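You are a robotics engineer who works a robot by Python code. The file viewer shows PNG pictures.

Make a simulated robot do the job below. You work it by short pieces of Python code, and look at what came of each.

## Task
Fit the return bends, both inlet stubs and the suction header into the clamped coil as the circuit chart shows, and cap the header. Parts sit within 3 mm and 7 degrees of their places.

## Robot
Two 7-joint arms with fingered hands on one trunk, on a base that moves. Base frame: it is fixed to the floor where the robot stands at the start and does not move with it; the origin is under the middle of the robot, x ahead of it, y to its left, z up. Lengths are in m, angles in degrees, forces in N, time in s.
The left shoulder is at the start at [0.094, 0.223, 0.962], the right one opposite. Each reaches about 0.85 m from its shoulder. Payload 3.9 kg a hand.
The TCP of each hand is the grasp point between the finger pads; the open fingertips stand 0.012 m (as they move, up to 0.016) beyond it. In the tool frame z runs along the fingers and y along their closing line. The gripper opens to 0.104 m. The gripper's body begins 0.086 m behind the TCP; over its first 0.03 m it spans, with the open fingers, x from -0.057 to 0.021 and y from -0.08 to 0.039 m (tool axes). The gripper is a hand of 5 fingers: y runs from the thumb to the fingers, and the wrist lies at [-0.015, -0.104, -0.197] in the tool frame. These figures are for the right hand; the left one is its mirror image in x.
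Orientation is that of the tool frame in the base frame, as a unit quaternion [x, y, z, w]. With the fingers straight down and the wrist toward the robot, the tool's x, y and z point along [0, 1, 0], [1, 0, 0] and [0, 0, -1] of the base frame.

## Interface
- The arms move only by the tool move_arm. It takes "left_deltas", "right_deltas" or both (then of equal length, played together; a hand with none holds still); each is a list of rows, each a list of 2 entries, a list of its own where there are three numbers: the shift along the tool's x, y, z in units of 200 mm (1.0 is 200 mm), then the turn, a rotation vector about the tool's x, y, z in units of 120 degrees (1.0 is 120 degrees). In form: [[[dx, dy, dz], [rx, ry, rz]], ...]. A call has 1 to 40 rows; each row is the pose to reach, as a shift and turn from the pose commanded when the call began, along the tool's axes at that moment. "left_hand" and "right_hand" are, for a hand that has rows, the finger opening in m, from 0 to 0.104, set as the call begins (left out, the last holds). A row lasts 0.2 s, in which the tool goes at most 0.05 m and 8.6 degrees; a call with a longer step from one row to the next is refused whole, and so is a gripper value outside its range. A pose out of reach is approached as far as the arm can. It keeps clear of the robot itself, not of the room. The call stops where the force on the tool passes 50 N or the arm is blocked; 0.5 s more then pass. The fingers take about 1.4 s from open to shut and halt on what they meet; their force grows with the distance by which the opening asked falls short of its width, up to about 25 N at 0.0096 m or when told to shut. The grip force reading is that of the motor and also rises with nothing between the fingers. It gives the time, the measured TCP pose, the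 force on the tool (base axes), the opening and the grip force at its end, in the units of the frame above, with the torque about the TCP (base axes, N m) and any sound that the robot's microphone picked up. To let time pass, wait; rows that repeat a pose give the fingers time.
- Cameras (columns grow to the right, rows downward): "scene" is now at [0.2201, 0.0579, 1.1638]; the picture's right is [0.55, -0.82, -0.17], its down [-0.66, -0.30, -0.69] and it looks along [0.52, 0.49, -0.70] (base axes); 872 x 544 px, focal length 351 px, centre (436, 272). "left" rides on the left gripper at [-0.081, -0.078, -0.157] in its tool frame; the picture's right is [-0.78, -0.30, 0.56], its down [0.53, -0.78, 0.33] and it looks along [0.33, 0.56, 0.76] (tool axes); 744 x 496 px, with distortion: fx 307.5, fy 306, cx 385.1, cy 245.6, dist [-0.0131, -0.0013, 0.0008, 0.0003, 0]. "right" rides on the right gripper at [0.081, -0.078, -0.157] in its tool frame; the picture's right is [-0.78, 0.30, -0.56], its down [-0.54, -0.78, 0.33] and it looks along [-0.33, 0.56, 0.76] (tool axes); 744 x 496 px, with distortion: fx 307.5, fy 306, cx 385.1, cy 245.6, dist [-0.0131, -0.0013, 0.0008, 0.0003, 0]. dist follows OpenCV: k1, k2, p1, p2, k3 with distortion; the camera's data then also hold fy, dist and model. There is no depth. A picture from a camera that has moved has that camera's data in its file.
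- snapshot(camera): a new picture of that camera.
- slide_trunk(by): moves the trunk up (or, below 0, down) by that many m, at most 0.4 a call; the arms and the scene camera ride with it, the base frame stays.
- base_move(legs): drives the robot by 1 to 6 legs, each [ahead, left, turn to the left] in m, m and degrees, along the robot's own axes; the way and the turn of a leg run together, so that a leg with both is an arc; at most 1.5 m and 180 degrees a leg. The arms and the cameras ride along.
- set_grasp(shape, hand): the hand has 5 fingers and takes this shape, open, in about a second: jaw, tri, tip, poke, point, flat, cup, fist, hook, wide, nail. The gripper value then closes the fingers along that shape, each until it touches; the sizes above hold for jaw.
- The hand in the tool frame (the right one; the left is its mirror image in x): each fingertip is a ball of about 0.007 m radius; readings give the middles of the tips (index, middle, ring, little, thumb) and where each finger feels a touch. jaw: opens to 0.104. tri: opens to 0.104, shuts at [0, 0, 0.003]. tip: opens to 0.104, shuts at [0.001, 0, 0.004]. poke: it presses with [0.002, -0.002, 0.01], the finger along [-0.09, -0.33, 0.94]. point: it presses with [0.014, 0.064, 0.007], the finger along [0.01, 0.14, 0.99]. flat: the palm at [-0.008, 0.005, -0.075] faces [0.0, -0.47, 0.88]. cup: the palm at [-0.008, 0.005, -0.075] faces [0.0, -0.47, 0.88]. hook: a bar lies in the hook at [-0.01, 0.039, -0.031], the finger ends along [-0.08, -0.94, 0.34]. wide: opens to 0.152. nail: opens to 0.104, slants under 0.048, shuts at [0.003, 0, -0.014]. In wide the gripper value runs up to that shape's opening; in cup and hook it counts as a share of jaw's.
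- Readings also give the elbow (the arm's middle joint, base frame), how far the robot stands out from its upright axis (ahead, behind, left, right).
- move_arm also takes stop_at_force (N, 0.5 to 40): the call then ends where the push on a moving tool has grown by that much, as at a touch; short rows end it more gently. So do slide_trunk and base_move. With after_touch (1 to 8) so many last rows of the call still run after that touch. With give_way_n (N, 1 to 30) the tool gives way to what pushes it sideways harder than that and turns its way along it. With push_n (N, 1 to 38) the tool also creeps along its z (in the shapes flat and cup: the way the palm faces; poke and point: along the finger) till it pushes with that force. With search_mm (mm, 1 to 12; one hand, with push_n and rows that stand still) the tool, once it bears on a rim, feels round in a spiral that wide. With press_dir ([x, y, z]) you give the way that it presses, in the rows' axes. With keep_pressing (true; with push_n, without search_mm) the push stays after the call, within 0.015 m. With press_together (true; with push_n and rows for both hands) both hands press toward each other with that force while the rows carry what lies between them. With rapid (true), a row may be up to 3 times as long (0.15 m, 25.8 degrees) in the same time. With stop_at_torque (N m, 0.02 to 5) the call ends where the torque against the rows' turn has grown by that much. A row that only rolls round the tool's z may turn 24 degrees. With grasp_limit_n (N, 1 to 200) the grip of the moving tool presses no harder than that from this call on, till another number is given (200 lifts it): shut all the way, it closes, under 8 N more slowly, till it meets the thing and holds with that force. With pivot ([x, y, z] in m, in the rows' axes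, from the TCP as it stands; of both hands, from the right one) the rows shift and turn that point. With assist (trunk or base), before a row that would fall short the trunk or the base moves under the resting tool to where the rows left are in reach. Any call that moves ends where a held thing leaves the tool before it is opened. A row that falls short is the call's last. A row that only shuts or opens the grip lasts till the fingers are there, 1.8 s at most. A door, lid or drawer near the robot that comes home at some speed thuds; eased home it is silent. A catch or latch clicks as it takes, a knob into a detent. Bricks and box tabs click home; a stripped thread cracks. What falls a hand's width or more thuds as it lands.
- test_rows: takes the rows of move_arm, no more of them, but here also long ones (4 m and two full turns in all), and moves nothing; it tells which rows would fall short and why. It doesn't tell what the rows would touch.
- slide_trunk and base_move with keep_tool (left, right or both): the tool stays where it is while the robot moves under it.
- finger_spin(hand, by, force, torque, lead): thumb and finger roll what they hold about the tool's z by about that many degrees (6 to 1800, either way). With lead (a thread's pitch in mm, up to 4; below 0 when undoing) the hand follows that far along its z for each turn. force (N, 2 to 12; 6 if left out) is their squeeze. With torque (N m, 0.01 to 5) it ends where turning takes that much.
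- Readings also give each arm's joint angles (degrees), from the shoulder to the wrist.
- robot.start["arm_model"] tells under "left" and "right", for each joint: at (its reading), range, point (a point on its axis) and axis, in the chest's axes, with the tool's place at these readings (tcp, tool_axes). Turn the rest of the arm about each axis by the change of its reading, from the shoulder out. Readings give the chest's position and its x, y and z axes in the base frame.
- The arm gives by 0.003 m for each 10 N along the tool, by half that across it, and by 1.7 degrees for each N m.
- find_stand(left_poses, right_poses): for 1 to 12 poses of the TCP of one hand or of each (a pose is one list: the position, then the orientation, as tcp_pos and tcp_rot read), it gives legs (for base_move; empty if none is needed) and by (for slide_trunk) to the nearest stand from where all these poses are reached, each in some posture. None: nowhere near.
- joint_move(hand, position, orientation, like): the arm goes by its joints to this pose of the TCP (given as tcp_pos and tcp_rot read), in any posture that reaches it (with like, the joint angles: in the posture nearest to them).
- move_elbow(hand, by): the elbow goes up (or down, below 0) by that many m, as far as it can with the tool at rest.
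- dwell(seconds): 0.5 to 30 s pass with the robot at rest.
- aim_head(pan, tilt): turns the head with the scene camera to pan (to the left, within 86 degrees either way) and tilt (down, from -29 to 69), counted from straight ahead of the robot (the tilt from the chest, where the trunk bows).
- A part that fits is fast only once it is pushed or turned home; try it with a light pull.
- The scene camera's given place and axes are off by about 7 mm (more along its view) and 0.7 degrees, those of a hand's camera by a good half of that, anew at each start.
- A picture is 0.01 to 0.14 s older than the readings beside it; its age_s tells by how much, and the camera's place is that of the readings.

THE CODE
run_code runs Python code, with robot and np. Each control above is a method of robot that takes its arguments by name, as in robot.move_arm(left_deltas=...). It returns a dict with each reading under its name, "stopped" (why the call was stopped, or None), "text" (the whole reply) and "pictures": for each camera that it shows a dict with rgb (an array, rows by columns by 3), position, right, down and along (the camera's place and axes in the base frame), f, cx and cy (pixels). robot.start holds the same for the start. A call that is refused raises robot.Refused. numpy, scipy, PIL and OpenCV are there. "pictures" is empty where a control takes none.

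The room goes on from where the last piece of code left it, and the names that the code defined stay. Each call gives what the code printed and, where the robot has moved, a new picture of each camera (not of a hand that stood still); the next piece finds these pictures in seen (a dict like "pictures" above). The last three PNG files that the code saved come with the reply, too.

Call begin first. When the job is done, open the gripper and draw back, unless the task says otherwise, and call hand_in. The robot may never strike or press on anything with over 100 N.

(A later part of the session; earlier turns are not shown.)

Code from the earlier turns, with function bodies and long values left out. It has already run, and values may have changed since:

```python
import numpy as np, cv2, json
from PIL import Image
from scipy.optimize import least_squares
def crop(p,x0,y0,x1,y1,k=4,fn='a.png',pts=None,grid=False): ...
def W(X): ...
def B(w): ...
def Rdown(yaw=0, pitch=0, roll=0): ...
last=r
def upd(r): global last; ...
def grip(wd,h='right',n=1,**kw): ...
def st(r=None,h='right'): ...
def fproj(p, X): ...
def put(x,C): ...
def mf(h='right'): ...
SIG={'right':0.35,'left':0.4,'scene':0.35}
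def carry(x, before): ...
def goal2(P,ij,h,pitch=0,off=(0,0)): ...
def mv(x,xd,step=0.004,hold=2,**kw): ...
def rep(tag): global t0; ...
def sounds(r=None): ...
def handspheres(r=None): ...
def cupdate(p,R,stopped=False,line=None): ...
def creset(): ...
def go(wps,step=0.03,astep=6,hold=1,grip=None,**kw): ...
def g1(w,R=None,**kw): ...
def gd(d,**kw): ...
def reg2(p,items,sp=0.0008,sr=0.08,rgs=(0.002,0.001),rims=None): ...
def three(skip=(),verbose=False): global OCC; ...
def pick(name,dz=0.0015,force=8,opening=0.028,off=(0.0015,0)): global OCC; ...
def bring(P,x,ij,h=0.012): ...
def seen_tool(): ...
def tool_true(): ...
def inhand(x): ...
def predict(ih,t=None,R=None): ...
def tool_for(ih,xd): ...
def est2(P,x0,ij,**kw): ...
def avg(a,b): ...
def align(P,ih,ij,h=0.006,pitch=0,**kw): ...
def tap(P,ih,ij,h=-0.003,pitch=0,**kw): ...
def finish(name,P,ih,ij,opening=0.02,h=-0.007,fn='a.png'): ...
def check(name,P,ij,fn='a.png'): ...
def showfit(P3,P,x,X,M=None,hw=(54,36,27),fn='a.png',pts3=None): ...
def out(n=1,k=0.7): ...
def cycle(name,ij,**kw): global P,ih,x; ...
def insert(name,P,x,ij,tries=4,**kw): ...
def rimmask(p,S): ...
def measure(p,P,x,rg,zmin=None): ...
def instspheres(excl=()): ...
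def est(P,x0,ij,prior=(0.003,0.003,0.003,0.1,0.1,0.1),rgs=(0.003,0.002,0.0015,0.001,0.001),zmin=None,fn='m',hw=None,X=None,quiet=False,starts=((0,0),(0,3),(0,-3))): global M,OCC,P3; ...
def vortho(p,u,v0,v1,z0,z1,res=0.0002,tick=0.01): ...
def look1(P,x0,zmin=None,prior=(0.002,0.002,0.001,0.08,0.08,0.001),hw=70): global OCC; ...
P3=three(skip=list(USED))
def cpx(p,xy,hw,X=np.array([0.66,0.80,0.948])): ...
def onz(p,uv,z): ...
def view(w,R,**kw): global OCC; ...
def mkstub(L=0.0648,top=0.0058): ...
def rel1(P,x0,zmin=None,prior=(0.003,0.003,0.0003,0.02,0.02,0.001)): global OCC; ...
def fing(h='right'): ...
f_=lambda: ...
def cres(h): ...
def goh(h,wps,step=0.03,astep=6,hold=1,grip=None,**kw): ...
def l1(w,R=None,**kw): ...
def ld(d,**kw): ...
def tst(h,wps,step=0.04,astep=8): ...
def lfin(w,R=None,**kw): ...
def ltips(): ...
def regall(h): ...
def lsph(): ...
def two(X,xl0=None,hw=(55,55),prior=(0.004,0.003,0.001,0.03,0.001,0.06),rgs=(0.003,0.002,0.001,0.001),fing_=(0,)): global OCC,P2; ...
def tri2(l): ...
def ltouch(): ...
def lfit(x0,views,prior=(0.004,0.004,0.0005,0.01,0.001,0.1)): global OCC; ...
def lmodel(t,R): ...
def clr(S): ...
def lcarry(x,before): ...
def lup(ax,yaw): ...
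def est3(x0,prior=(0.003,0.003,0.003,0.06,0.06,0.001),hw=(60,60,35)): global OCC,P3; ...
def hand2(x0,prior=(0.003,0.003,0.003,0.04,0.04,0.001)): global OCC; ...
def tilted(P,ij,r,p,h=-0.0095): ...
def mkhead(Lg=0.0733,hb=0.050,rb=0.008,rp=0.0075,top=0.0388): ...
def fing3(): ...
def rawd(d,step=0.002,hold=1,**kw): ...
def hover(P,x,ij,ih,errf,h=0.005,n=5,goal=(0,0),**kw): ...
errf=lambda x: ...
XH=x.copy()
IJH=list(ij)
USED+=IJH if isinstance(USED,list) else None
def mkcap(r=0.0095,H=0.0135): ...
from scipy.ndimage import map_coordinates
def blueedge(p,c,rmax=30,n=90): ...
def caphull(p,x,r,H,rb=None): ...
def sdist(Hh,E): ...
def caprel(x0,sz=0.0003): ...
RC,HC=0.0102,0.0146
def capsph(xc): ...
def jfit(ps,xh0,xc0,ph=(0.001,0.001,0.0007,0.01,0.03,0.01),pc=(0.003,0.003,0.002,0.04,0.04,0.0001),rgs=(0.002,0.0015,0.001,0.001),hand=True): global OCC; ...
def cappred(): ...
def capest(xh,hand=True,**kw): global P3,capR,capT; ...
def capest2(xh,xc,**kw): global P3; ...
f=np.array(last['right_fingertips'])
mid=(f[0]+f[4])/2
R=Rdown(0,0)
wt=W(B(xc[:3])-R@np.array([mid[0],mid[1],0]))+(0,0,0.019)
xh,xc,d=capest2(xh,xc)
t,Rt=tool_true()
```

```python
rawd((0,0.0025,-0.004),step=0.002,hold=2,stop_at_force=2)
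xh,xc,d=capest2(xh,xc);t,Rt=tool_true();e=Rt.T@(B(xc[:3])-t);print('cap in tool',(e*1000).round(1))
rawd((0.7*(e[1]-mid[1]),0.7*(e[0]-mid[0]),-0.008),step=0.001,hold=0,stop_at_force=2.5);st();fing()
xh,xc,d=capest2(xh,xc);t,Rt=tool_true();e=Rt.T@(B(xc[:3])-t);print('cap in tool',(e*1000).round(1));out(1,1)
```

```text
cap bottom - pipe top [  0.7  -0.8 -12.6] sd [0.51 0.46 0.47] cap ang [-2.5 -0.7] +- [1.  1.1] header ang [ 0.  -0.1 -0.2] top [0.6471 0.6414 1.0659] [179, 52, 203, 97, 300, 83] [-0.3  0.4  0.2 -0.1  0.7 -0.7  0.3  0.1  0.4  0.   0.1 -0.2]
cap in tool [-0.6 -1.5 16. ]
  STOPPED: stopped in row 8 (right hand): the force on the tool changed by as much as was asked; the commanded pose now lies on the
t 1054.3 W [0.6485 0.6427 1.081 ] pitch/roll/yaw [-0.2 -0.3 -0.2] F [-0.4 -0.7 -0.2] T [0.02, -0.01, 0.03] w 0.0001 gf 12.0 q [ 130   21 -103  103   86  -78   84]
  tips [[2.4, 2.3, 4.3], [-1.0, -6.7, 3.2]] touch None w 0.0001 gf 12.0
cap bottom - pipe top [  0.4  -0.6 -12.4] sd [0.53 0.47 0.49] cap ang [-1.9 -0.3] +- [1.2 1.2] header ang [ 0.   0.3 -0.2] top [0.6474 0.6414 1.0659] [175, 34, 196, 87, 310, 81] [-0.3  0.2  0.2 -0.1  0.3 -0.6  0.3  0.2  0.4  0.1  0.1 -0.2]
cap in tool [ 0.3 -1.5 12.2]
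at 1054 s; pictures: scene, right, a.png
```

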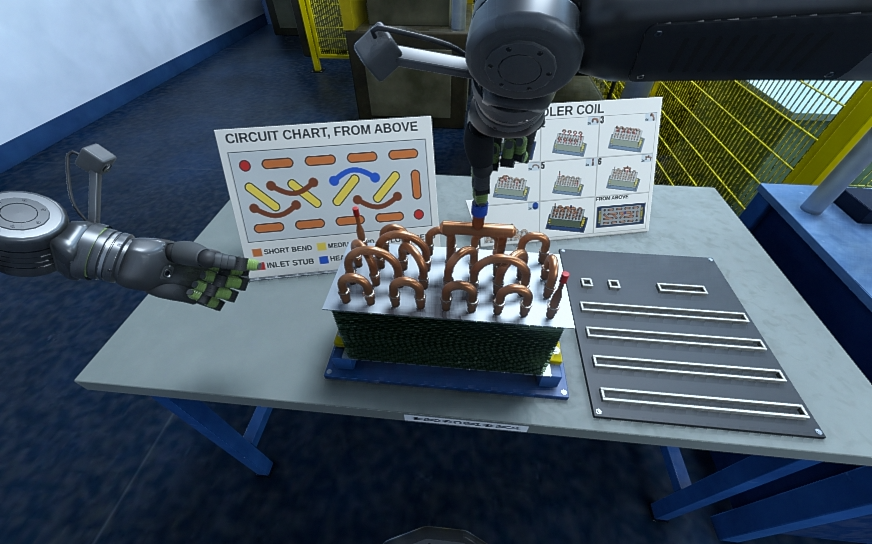

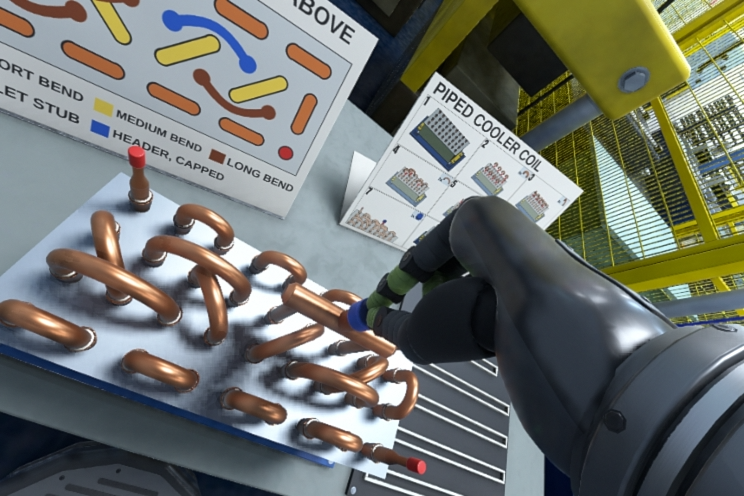

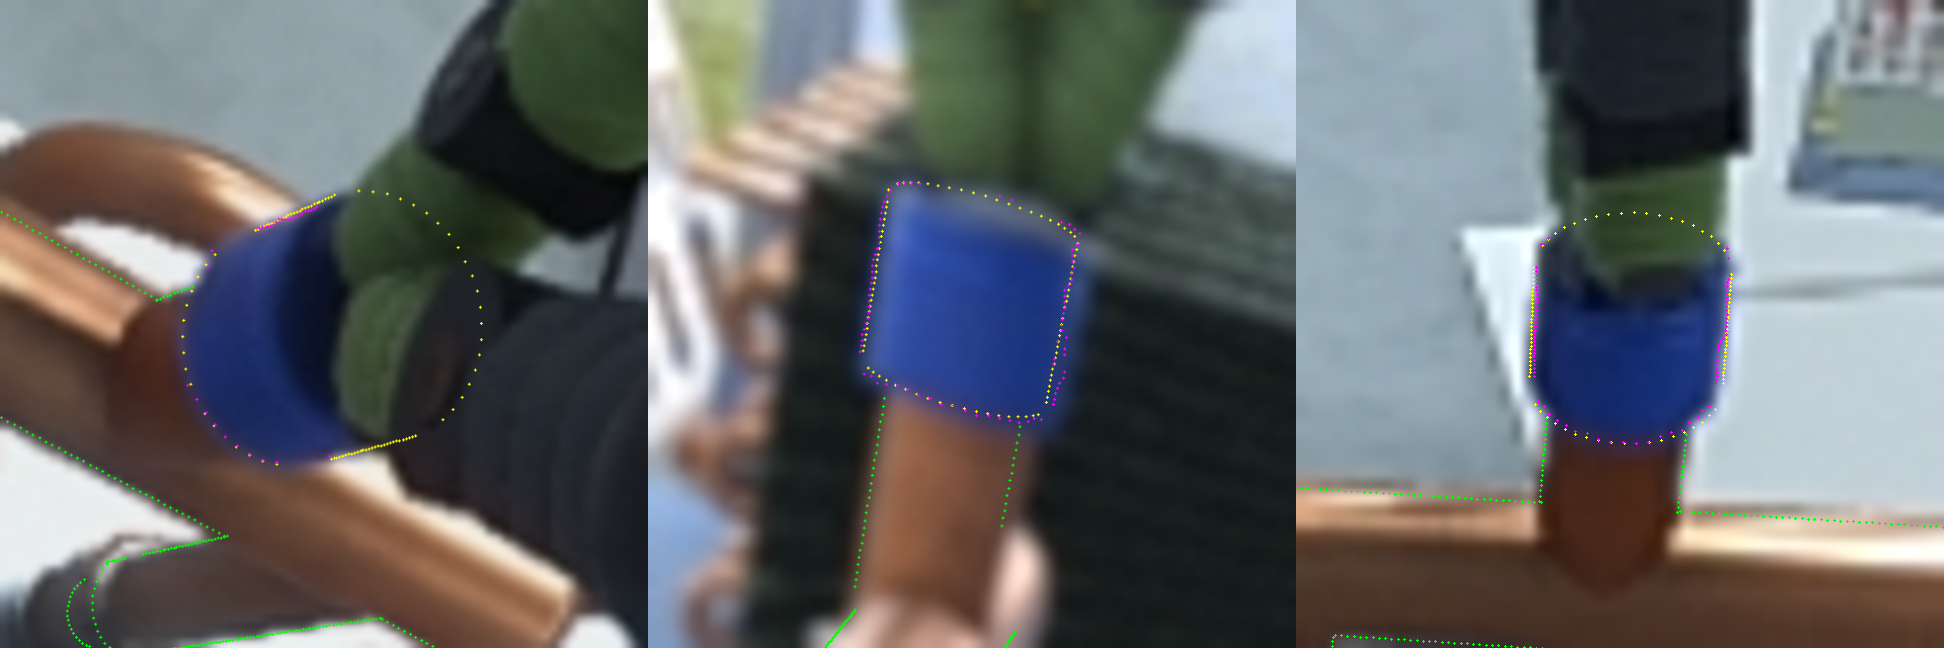

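```python
r=rawd((0,0,-0.003),step=0.001,hold=3,stop_at_force=12);st();fing();print(mf())
xh,xc,d=capest2(xh,xc)
if not r['stopped'] and mf()[2]<8 and abs(xh[4])<0.025:
    r=rawd((0,0,-0.002),step=0.001,hold=3,stop_at_force=8);st();fing();print(mf())
    xh,xc,d=capest2(xh,xc)
out(1,1)
```

```text
t 1055.6 W [0.6487 0.6426 1.0808] pitch/roll/yaw [ 0.1 -0.2 -0.2] F [-0.3  0.   5.7] T [0.02, 0.05, -0.02] w 0.0001 gf 12.3 q [ 130   21 -103  103   85  -78   84]
  tips [[2.4, 2.3, 4.3], [-1.0, -6.7, 3.2]] touch None w 0.0001 gf 12.3
[-0.6 -0.2  4.8]
cap bottom - pipe top [  0.6  -0.4 -12.6] sd [0.49 0.47 0.49] cap ang [ 0.1 -0.5] +- [1.4 1.2] header ang [-0.1 -0.  -0.1] top [0.6473 0.6414 1.066 ] [178, 34, 197, 85, 306, 80] [-0.1  0.1  0.2 -0.1  0.2 -0.4  0.4  0.2  0.4  0.1  0.  -0.2]
t 1056.8 W [0.6483 0.6424 1.0807] pitch/roll/yaw [ 0.2 -0.  -0.2] F [-0.6  1.   6.9] T [0.03, 0.06, -0.02] w 0.0001 gf 11.7 q [ 130   21 -103  103   85  -78   84]
  tips [[2.4, 2.3, 4.3], [-1.0, -6.7, 3.2]] touch None w 0.0001 gf 11.7
[-0.3  1.   7. ]
cap bottom - pipe top [  0.4  -0.  -12.4] sd [0.47 0.47 0.48] cap ang [ 1.9 -0.2] +- [1.4 1.2] header ang [ 0.1 -0.3 -0.1] top [0.6471 0.6413 1.066 ] [181, 33, 200, 86, 305, 80] [-0.2  0.3  0.2 -0.2 -0.2 -0.4  0.4  0.3  0.5  0.1  0.1 -0.2]
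at 1057 s; pictures: scene, a.png
```

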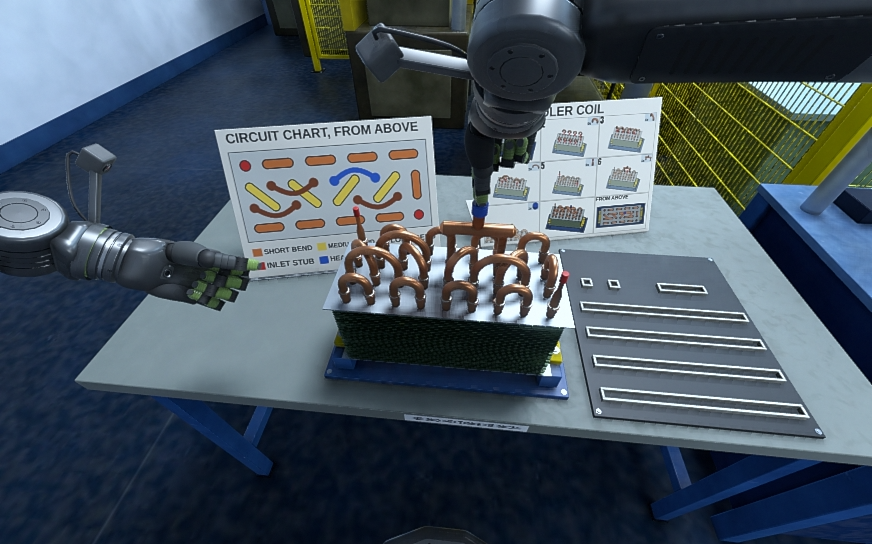

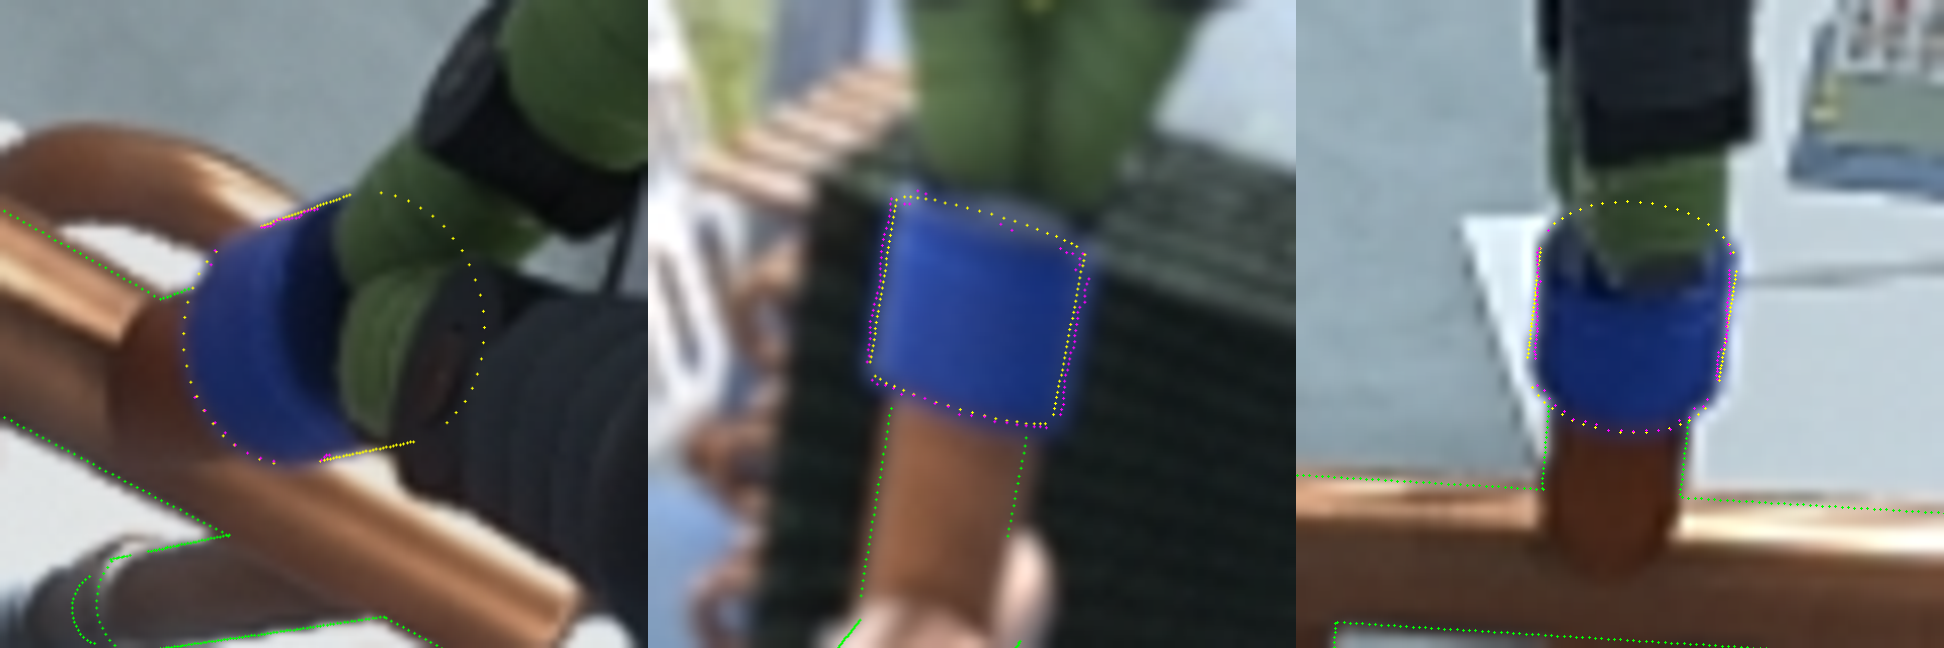

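```python
r=rawd((0,-0.0003,-0.0025),step=0.001,hold=3,stop_at_force=9);st();fing();print(mf())
xh,xc,d=capest2(xh,xc)
rawd((0,0.0003,0.016),step=0.0015,hold=2);st()
rawd((0,0,0.025),step=0.005,hold=2);st()
xh,xc,d=capest2(xh,xc);out(2,0.8)
```

```text
['heard: snap']
t 1058.2 W [0.6489 0.6424 1.0807] pitch/roll/yaw [ 0.2  0.1 -0.2] F [-0.3  1.4 11.1] T [0.02, 0.07, 0.0] w 0.0001 gf 12.0 q [ 130   21 -103  103   85  -78   84]
  tips [[2.6, 2.9, 4.1], [-1.0, -6.7, 3.2]] touch None w 0.0001 gf 12.0
[-0.7  0.3 11.8]
cap bottom - pipe top [  0.3   0.3 -12.2] sd [0.49 0.47 0.5 ] cap ang [ 5.1 -0.1] +- [1.2 1.2] header ang [0.  0.2 0.1] top [0.6476 0.6414 1.066 ] [179, 35, 160, 88, 310, 80] [ 0.  -0.1  0.2 -0.1 -0.4 -0.7  0.4  0.2  0.5  0.1  0.  -0.2]
t 1060.9 W [0.6493 0.6422 1.0878] pitch/roll/yaw [ 0.1 -0.2 -0.2] F [-0.3 -0.5 -0.8] T [0.04, -0.01, -0.01] w 0.0001 gf 12.6 q [ 131   21 -102  102   86  -79   83]
t 1062.4 W [0.6495 0.6409 1.1135] pitch/roll/yaw [-0.1 -0.2 -0.2] F [-0.7  0.3 -0.4] T [-0.01, -0.03, -0.01] w 0.0001 gf 12.3 q [ 132   21 -100  100   89  -81   80]
cap bottom - pipe top [  0.    0.6 -11.6] sd [0.48 0.5  0.44] cap ang [5.9 1.5] +- [0.9 0.9] header ang [-0.  -0.1  0.2] top [0.6475 0.6413 1.0659] [171, 98, 173, 96, 301, 97] [ 0.   0.2  0.2 -0.1 -0.3 -0.6  0.4  0.1  0.4 -0.2  0.1  0. ]
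at 1062 s; pictures: scene, right, a.png
```

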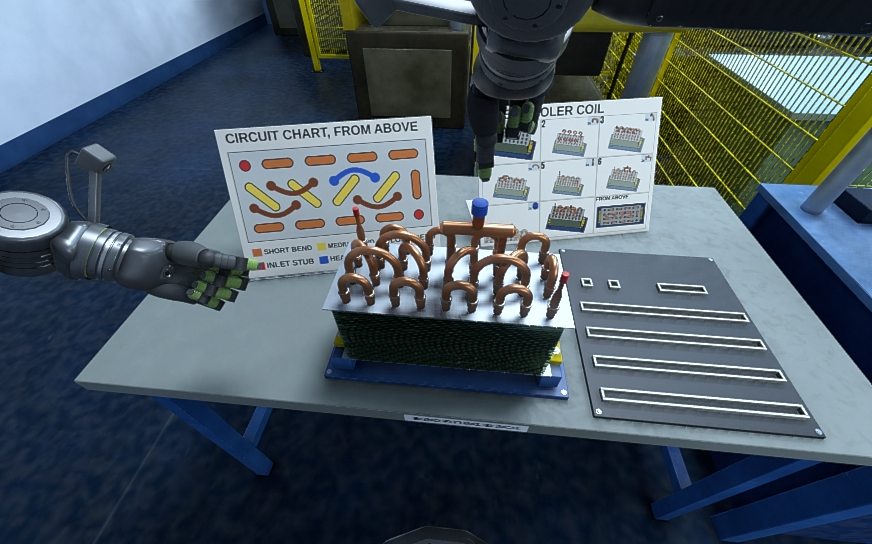

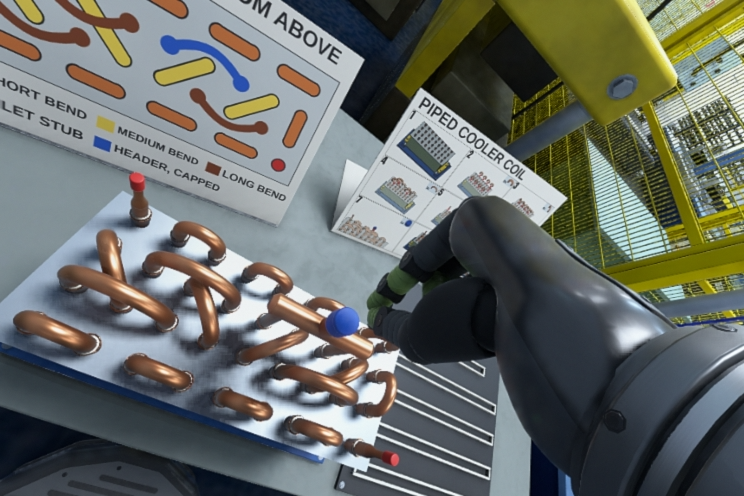

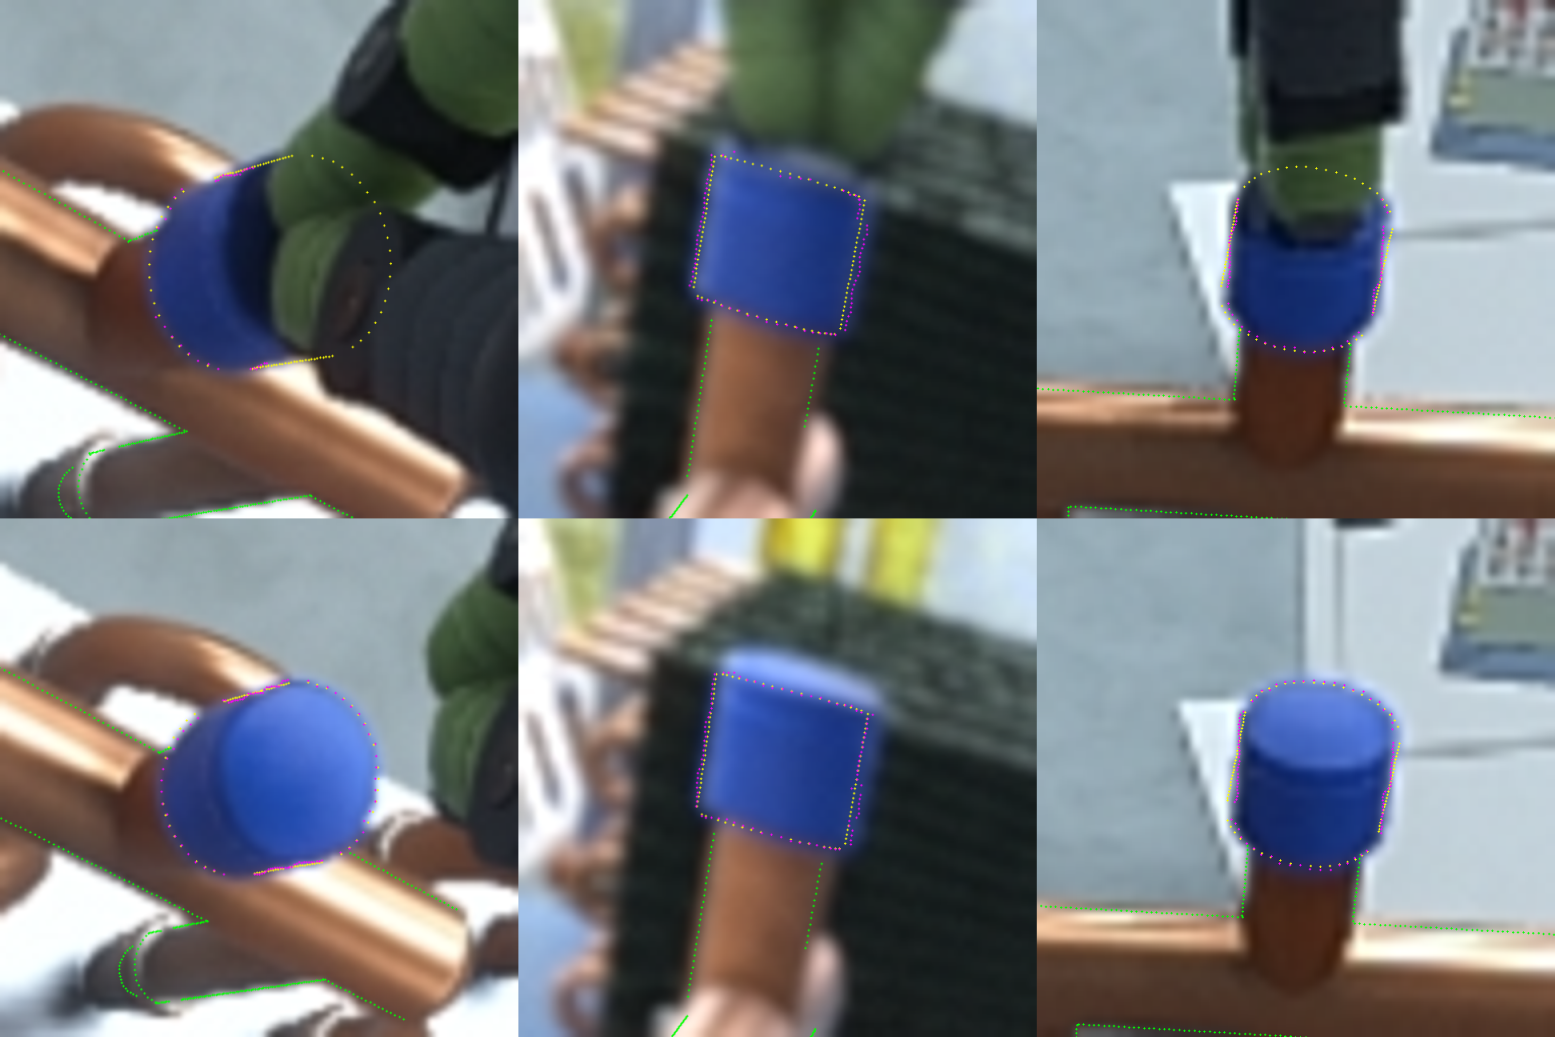

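```python
for r0 in(-2,0,2):
    _,xc2,d=jfit(P3,XH,np.r_[0.6475,0.6412,1.0688,np.radians(r0),0,0],rgs=(0.0015,0.001,0.001))
out(1,1)
```

```text
cap bottom - pipe top [  0.1   0.  -11.1] sd [0.5  0.49 0.44] cap ang [3.8 1.1] +- [1. 1.] header ang [-0.5 -0.4  0. ] top [0.6475 0.6415 1.0649] [162, 97, 162, 96, 306, 97] [ 0.1  0.1  0.3 -0.   0.1 -0.4  0.4 -0.   0.3 -0.4  0.1 -0. ]
cap bottom - pipe top [  0.    0.1 -11. ] sd [0.49 0.49 0.44] cap ang [4.6 1.3] +- [1. 1.] header ang [-0.5 -0.4  0.1] top [0.6475 0.6415 1.0649] [161, 98, 160, 96, 306, 97] [ 0.1  0.1  0.3 -0.1  0.1 -0.4  0.4  0.   0.3 -0.4  0.1  0. ]
cap bottom - pipe top [ -0.    0.2 -11. ] sd [0.49 0.49 0.44] cap ang [5.3 1.4] +- [1.  0.9] header ang [-0.5 -0.4  0.1] top [0.6475 0.6416 1.0649] [161, 98, 160, 96, 306, 97] [ 0.1  0.1  0.3 -0.1  0.  -0.4  0.4  0.1  0.3 -0.4  0.1  0. ]
at 1062 s; pictures: a.png
```

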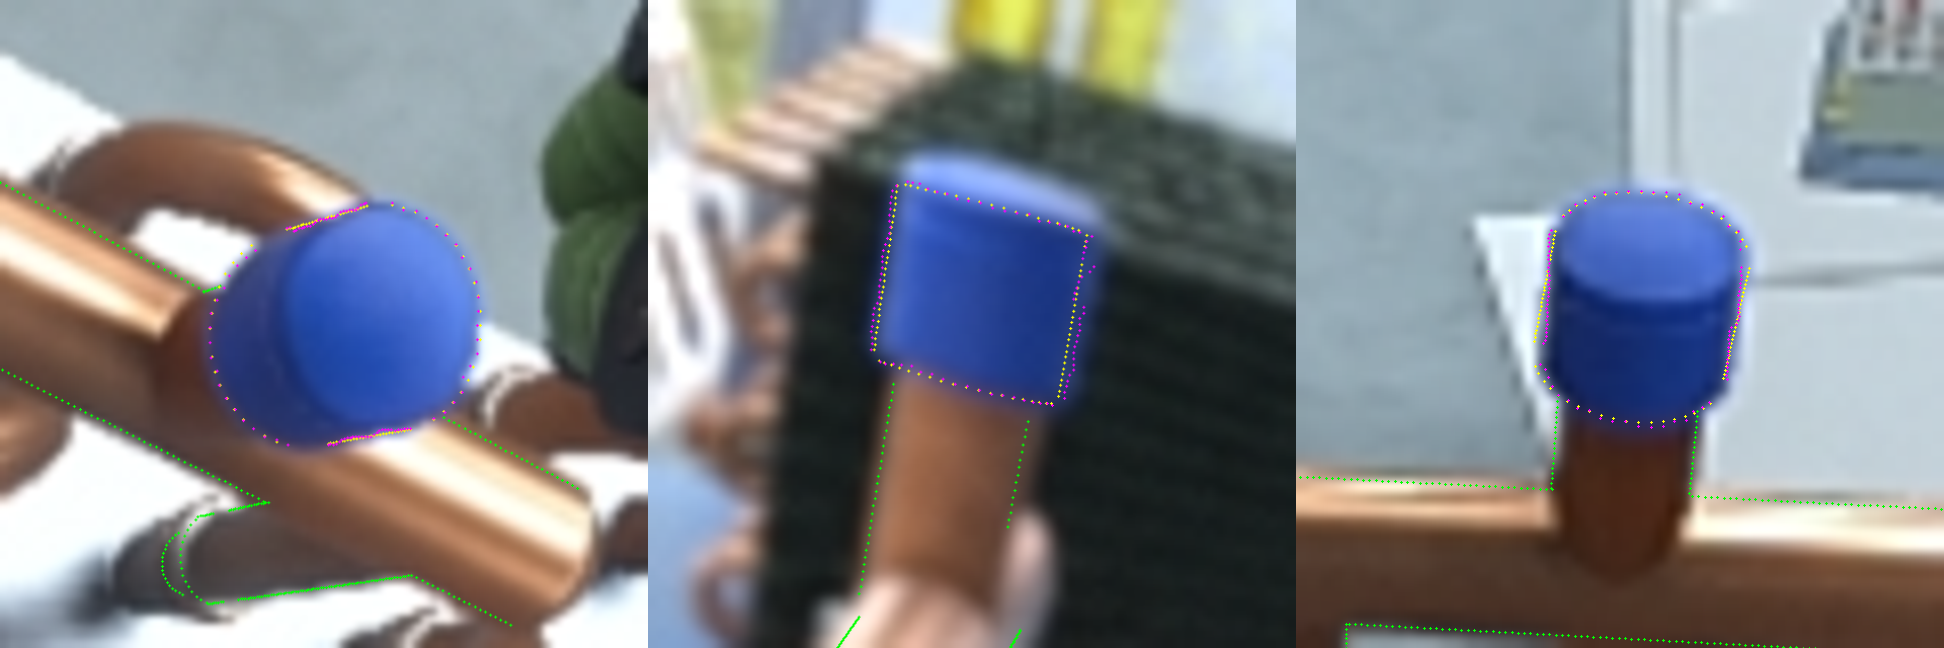

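```python
def topfit(ps,x0,show=True):
    y=np.r_[x0[:5],RC,np.zeros(3*len(ps))];a=np.linspace(0,2*np.pi,60,endpoint=False)
    ring=lambda y,z=0:put(np.r_[y[:5],0],np.c_[y[5]*np.cos(a),y[5]*np.sin(a),0*a+z])
    for rg in(2.0,1.5,1.2):
        Ms=[]
        for i,p in enumerate(ps):
            im=p['rgb'].astype(float);L=im.mean(2);bl=im[...,2]-0.5*(im[...,0]+im[...,1]);M_=[]
            for z in(0,-HC):
                q=fproj(p,ring(y,z))+y[6+3*i:8+3*i];tg=np.roll(q,-1,0)-np.roll(q,1,0);n=np.c_[tg[:,1],-tg[:,0]];n/=np.linalg.norm(n,axis=1)[:,None];n*=np.sign(((q-q.mean(0))*n).sum(1))[:,None]
                t=np.arange(-rg,rg+1e-6,0.1);S=q[:,None]+n[:,None]*t[None,:,None];sm=lambda A,S:map_coordinates(A,[S[...,1],S[...,0]],order=1)
                near=(((ring(y,z)-put(np.r_[y[:5],0],np.array([[0,0,z]])))*(p['position']-B(y[:3]))).sum(1))/(y[5]*np.linalg.norm((p['position']-B(y[:3]))[:2]))
                g=sm(L,S-0.5*n[:,None])-sm(L,S+0.5*n[:,None])
                sc=np.where((near>0)[:,None]&(z==0),g,abs(g));k=sc.argmax(1);I=np.arange(len(a))
                ok=(k>0)&(k<len(t)-1)&(sc[I,k]>5)&((near>0.3) if z<0 else abs(near)>0.0);M_.append((z,ok,S[I,k],n))
            Ms.append(M_)
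        def f(y):
            o=[]
            for i,(p,M_) in enumerate(zip(ps,Ms)):
                for z,ok,E,n in M_:
                    e=(((fproj(p,ring(y,z))+y[6+3*i:8+3*i]-E)*n).sum(1)+y[8+3*i])[ok]/SIG[p['cam']];o.append(0.5*np.sign(e)*np.sqrt(2*np.log1p(e*e/2)))
            return np.concatenate(o+[y[6:]/np.tile([1,1,0.4],len(ps)),(y[:3]-x0[:3])/0.003,[(y[5]-RC)/0.0003]])
        o=least_squares(f,y,x_scale=np.r_[[0.001]*3,0.03,0.03,0.001,np.ones(3*len(ps))]);y=o.x
    C=np.sqrt(np.diag(np.linalg.inv(o.jac.T@o.jac)));print(y[:3].round(4),'ang',np.degrees(y[3:5]).round(1),'+-',np.degrees(C[3:5]).round(1),'r',y[5].round(4),y[6:].round(1))
    tl=[]
    for i,p in enumerate(ps[:4]):
        h=22;k=11;cx,cy=np.round(fproj(p,B(y[:3]-(0,0,0.007)))).astype(int);c=crop(p,cx-h,cy-h,cx+h,cy+h,k,None)
        for z,ok,E,n in Ms[i]:
            for uv,col in((fproj(p,ring(y,z))+y[6+3*i:8+3*i],(255,255,0)),(E[ok],(255,0,255))):
                for q in uv: cv2.circle(c,(int(round((q[0]-cx+h+.5)*k-.5)),int(round((q[1]-cy+h+.5)*k-.5))),1,col,-1)
        tl.append(np.ascontiguousarray(np.rot90(c,1 if p['cam']=='left' else 0)))
    Image.fromarray(np.hstack(tl)).save('a.png');return y
for r0 in(4,-3,0):
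    y=topfit(P3,np.r_[0.6475,0.6410,1.0688,np.radians(r0),0])
```

```text
[0.6478 0.6407 1.0691] ang [4.3 2. ] +- [0.9 0.6] r 0.0102 [-0.2  0.3  0.1 -0.1 -0.5 -0.3  0.4 -0.2  0.1]
[0.6478 0.6407 1.0692] ang [4. 2.] +- [0.8 0.6] r 0.0102 [-0.1  0.3  0.1 -0.1 -0.5 -0.4  0.3 -0.2  0. ]
[0.6478 0.6407 1.0692] ang [4.1 2. ] +- [0.8 0.6] r 0.0102 [-0.1  0.3  0.1 -0.1 -0.5 -0.3  0.4 -0.2  0. ]
at 1062 s; pictures: a.png
```

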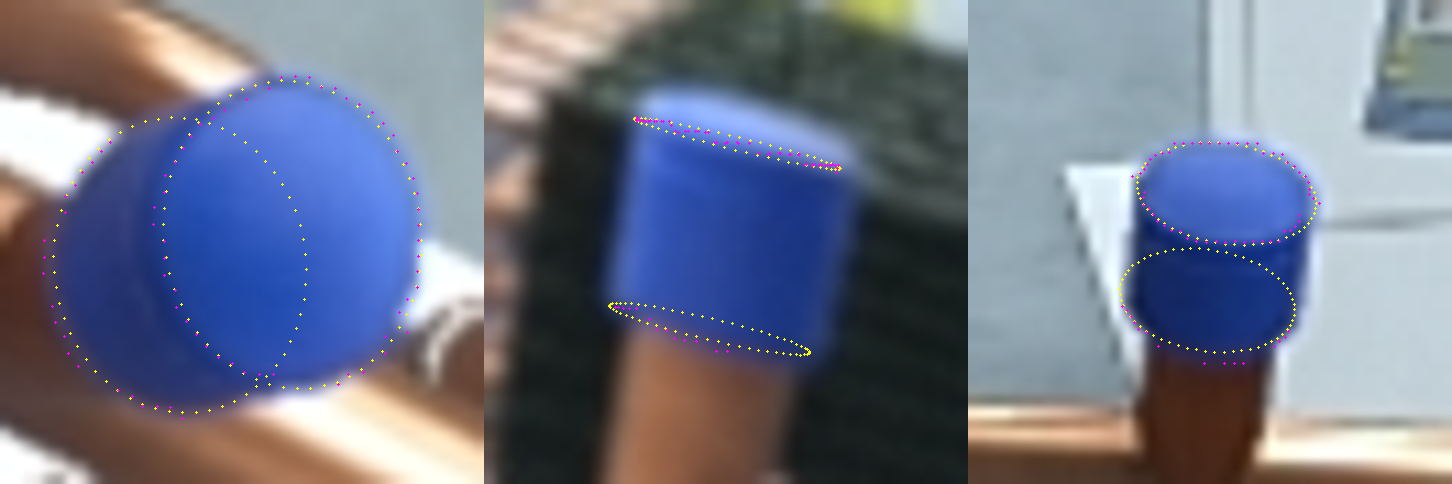

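```python
for H_,z_ in((0.0155,1.0698),(0.016,1.0702),(0.017,1.0708)):
    HC=H_;y=topfit(P3,np.r_[0.6475,0.6410,z_,0,0])
HC=0.016;y=topfit(P3,np.r_[0.6475,0.6410,1.0702,0,0])
```

```text
[0.6472 0.6411 1.0702] ang [1.4 1.2] +- [0.8 0.6] r 0.0101 [-0.3 -0.2 -0.   0.2 -0.   0.7  0.5  0.2 -0. ]
[0.6471 0.6411 1.0703] ang [1.  0.6] +- [0.8 0.7] r 0.01 [-0.3 -0.3 -0.   0.3  0.1  0.5  0.4  0.2 -0. ]
[0.6471 0.641  1.0703] ang [ 0.6 -0.2] +- [0.7 0.6] r 0.01 [-0.3 -0.2 -0.1  0.3  0.1  0.4  0.3  0.1 -0.2]
[0.6471 0.6411 1.0703] ang [1.  0.6] +- [0.8 0.7] r 0.01 [-0.3 -0.3 -0.   0.3  0.1  0.5  0.4  0.2 -0. ]
at 1062 s; pictures: a.png
```

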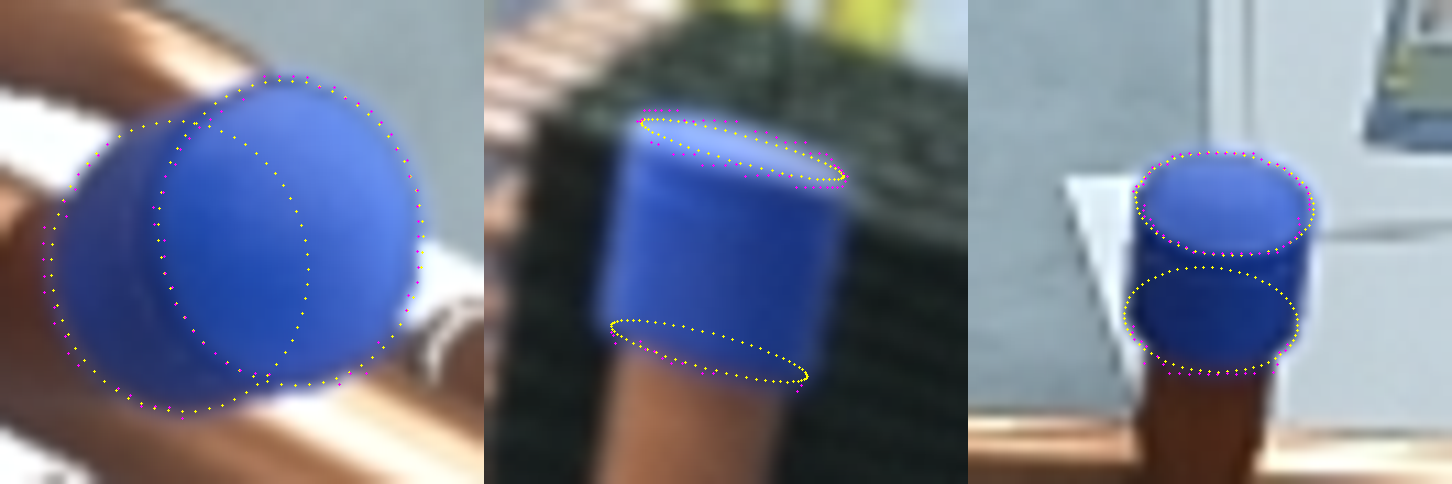

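```python
RC,HC=0.0102,0.0163;PC=mkcap(RC,HC);xc=np.r_[0.6471,0.6411,1.0703,0,0,0];xh=np.r_[0.6473,0.6413,1.0264,0,0,0]
rawd((0,0,0.01),step=0.005,hold=1)
r=upd(robot.set_grasp(shape='tri',hand='right'));grip(0.044,n=1,grasp_limit_n=5);grip(0.044,n=3);fing3();creset()
g1((0.6475,0.6401,1.09),Rdown(0,0),step=0.006,hold=1,stop_at_force=2)
g1((0.6475,0.6401,1.0665),Rdown(0,0),step=0.004,hold=2,stop_at_force=2);st()
xh,xc,d=capest2(xh,xc);t,Rt=tool_true();e=Rt.T@(B(xc[:3])-t);print('cap in tool',(e*1000).round(1),xc[:3]);out(1,1)
```

```text
tips [[8.5, 28.6, 4.7], [-9.4, 28.7, 2.8], [-0.1, -29.7, 3.1]] touch None w 0.0446 gf 0.1 F [ 0.  -0.1  0.1]
t 1070.3 W [0.6477 0.6399 1.0661] pitch/roll/yaw [0.2 0.1 0.4] F [ 0.3 -0.1 -0.7] T [0.02, 0.0, -0.01] w 0.0446 gf 0.1 q [ 129   22 -103  106   83  -77   85]
cap bottom - pipe top [ -0.4   0.2 -11.9] sd [0.48 0.54 0.65] cap ang [ 0.7 -0.4] +- [0.9 0.9] header ang [-0.1  0.1  0.1] top [0.6476 0.6413 1.0655] [167, 87, 206, 103, 282, 14] [-0.4  0.1  0.3 -0.3  1.5  0.   0.4  0.1  0.6 -0.1  0.1 -0.1]
cap in tool [ 2.  -0.4 -3.9] [0.6471 0.6412 1.0699]
at 1070 s; pictures: scene, right, a.png
```

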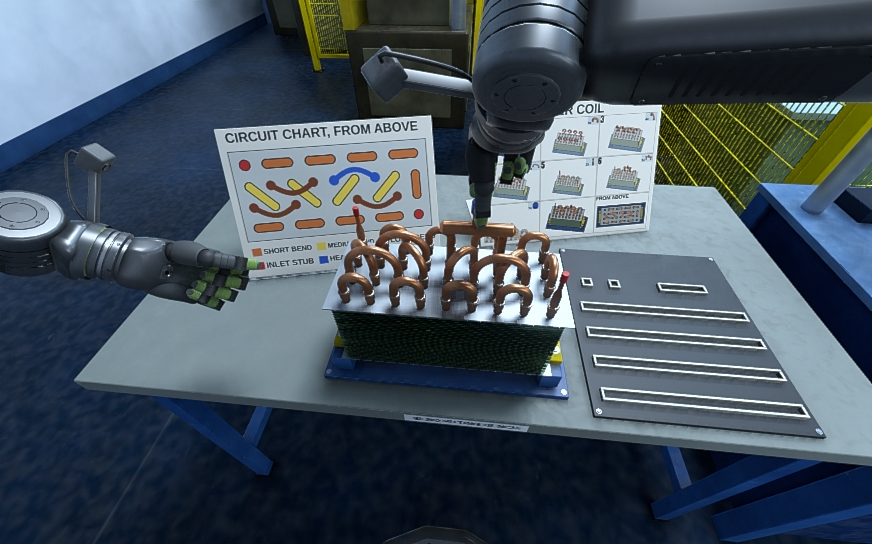

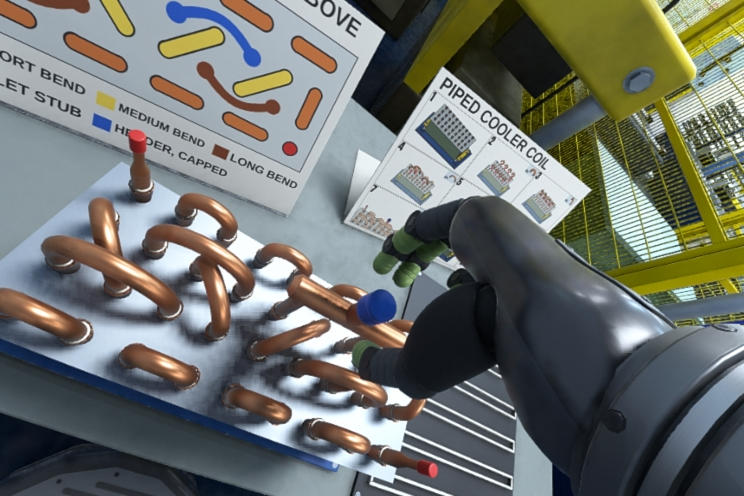

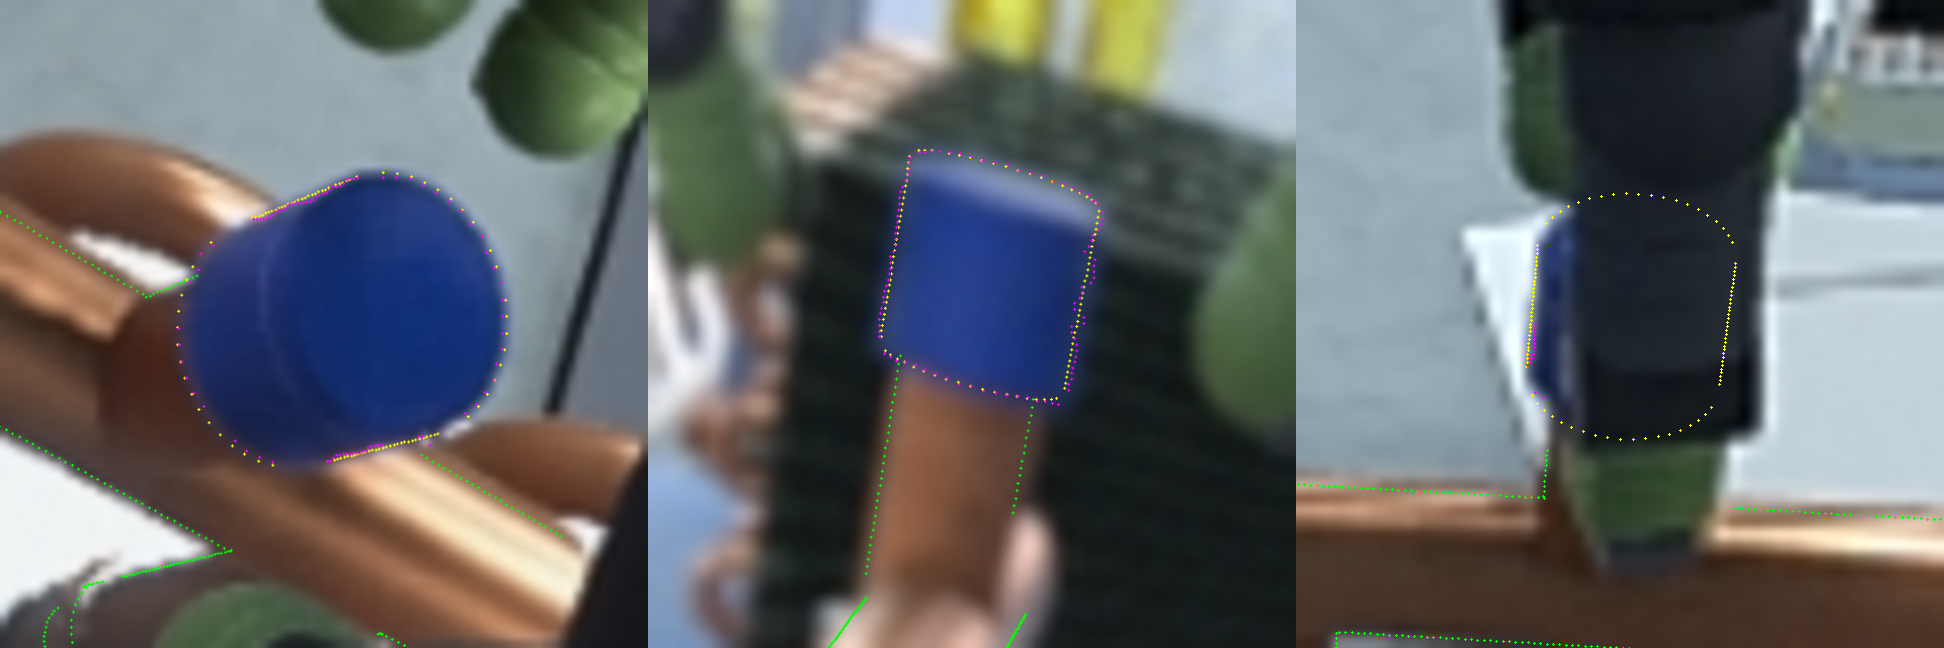

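```python
grip(0.024,n=4);fing3()
grip(0.0,n=1,grasp_limit_n=5);grip(0.0,n=3);fing3()
xh,xc,d=capest2(xh,xc,ph=(0.001,0.001,0.003,0.01,0.03,0.01));print(xh[:3],xc[:3])
rawd((0,0,0.0033),step=0.001,hold=3,stop_at_force=3);fing3()
xh1,xc1,d=capest2(xh+(0,0,0.0012,0,0,0),xc+(0,0,0.0025,0,0,0),ph=(0.001,0.001,0.003,0.01,0.03,0.01),rgs=(0.003,0.002,0.0015,0.001,0.001));print(xh1[:3],xc1[:3]);out(2,0.8)
```

```text
tips [[9.0, 18.6, 4.0], [-8.9, 18.4, 4.0], [0.5, -20.6, 2.4]] touch None w 0.0252 gf 0.0 F [-0.   0.1  0.1]
  tips [[9.1, 14.4, 4.6], [-9.2, 11.1, 2.6], [-0.9, -15.7, 2.7]] touch [[0.0075, 0.0088, 0.0044], [-0.0059, 0.0069, 0.0031], None, None, [0.0009, -0.0103, 0.0015]] w 0.0142 gf 3.6 F [ 0.2  0.2 -0.1]
cap bottom - pipe top [ -0.1   0.  -11.8] sd [0.54 0.51 0.74] cap ang [-0.4 -0.3] +- [1.1 1.2] header ang [-0.2  0.4  0.4] top [0.6476 0.6415 1.0659] [143, 61, 212, 49, 306, 39] [-0.6  0.3  0.3 -0.3  1.   0.1  0.5  0.1  0.6  0.2  0.1 -0.1]
[0.6474 0.6413 1.0271] [0.6474 0.6416 1.0704]
  tips [[8.8, 13.9, 3.5], [-9.2, 11.1, 2.6], [-0.9, -15.7, 2.7]] touch [[0.0076, 0.0085, 0.004], [-0.0059, 0.0073, 0.003], None, None, [0.0011, -0.0097, 0.0018]] w 0.0133 gf 5.4 F [ 0.   0.  -0.3]
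cap bottom - pipe top [ -0.4   0.6 -10.7] sd [0.52 0.53 0.83] cap ang [2.7 0.7] +- [1.2 1.3] header ang [-0.4  0.1  0.7] top [0.6474 0.6418 1.0675] [140, 52, 197, 51, 284, 39] [-0.4  0.3  0.2 -0.3  0.3  0.2  0.4 -0.6  0.3 -0.7  0.   0. ]
[0.6474 0.6415 1.0287] [0.6472 0.6416 1.0731]
at 1076 s; pictures: scene, right, a.png
```

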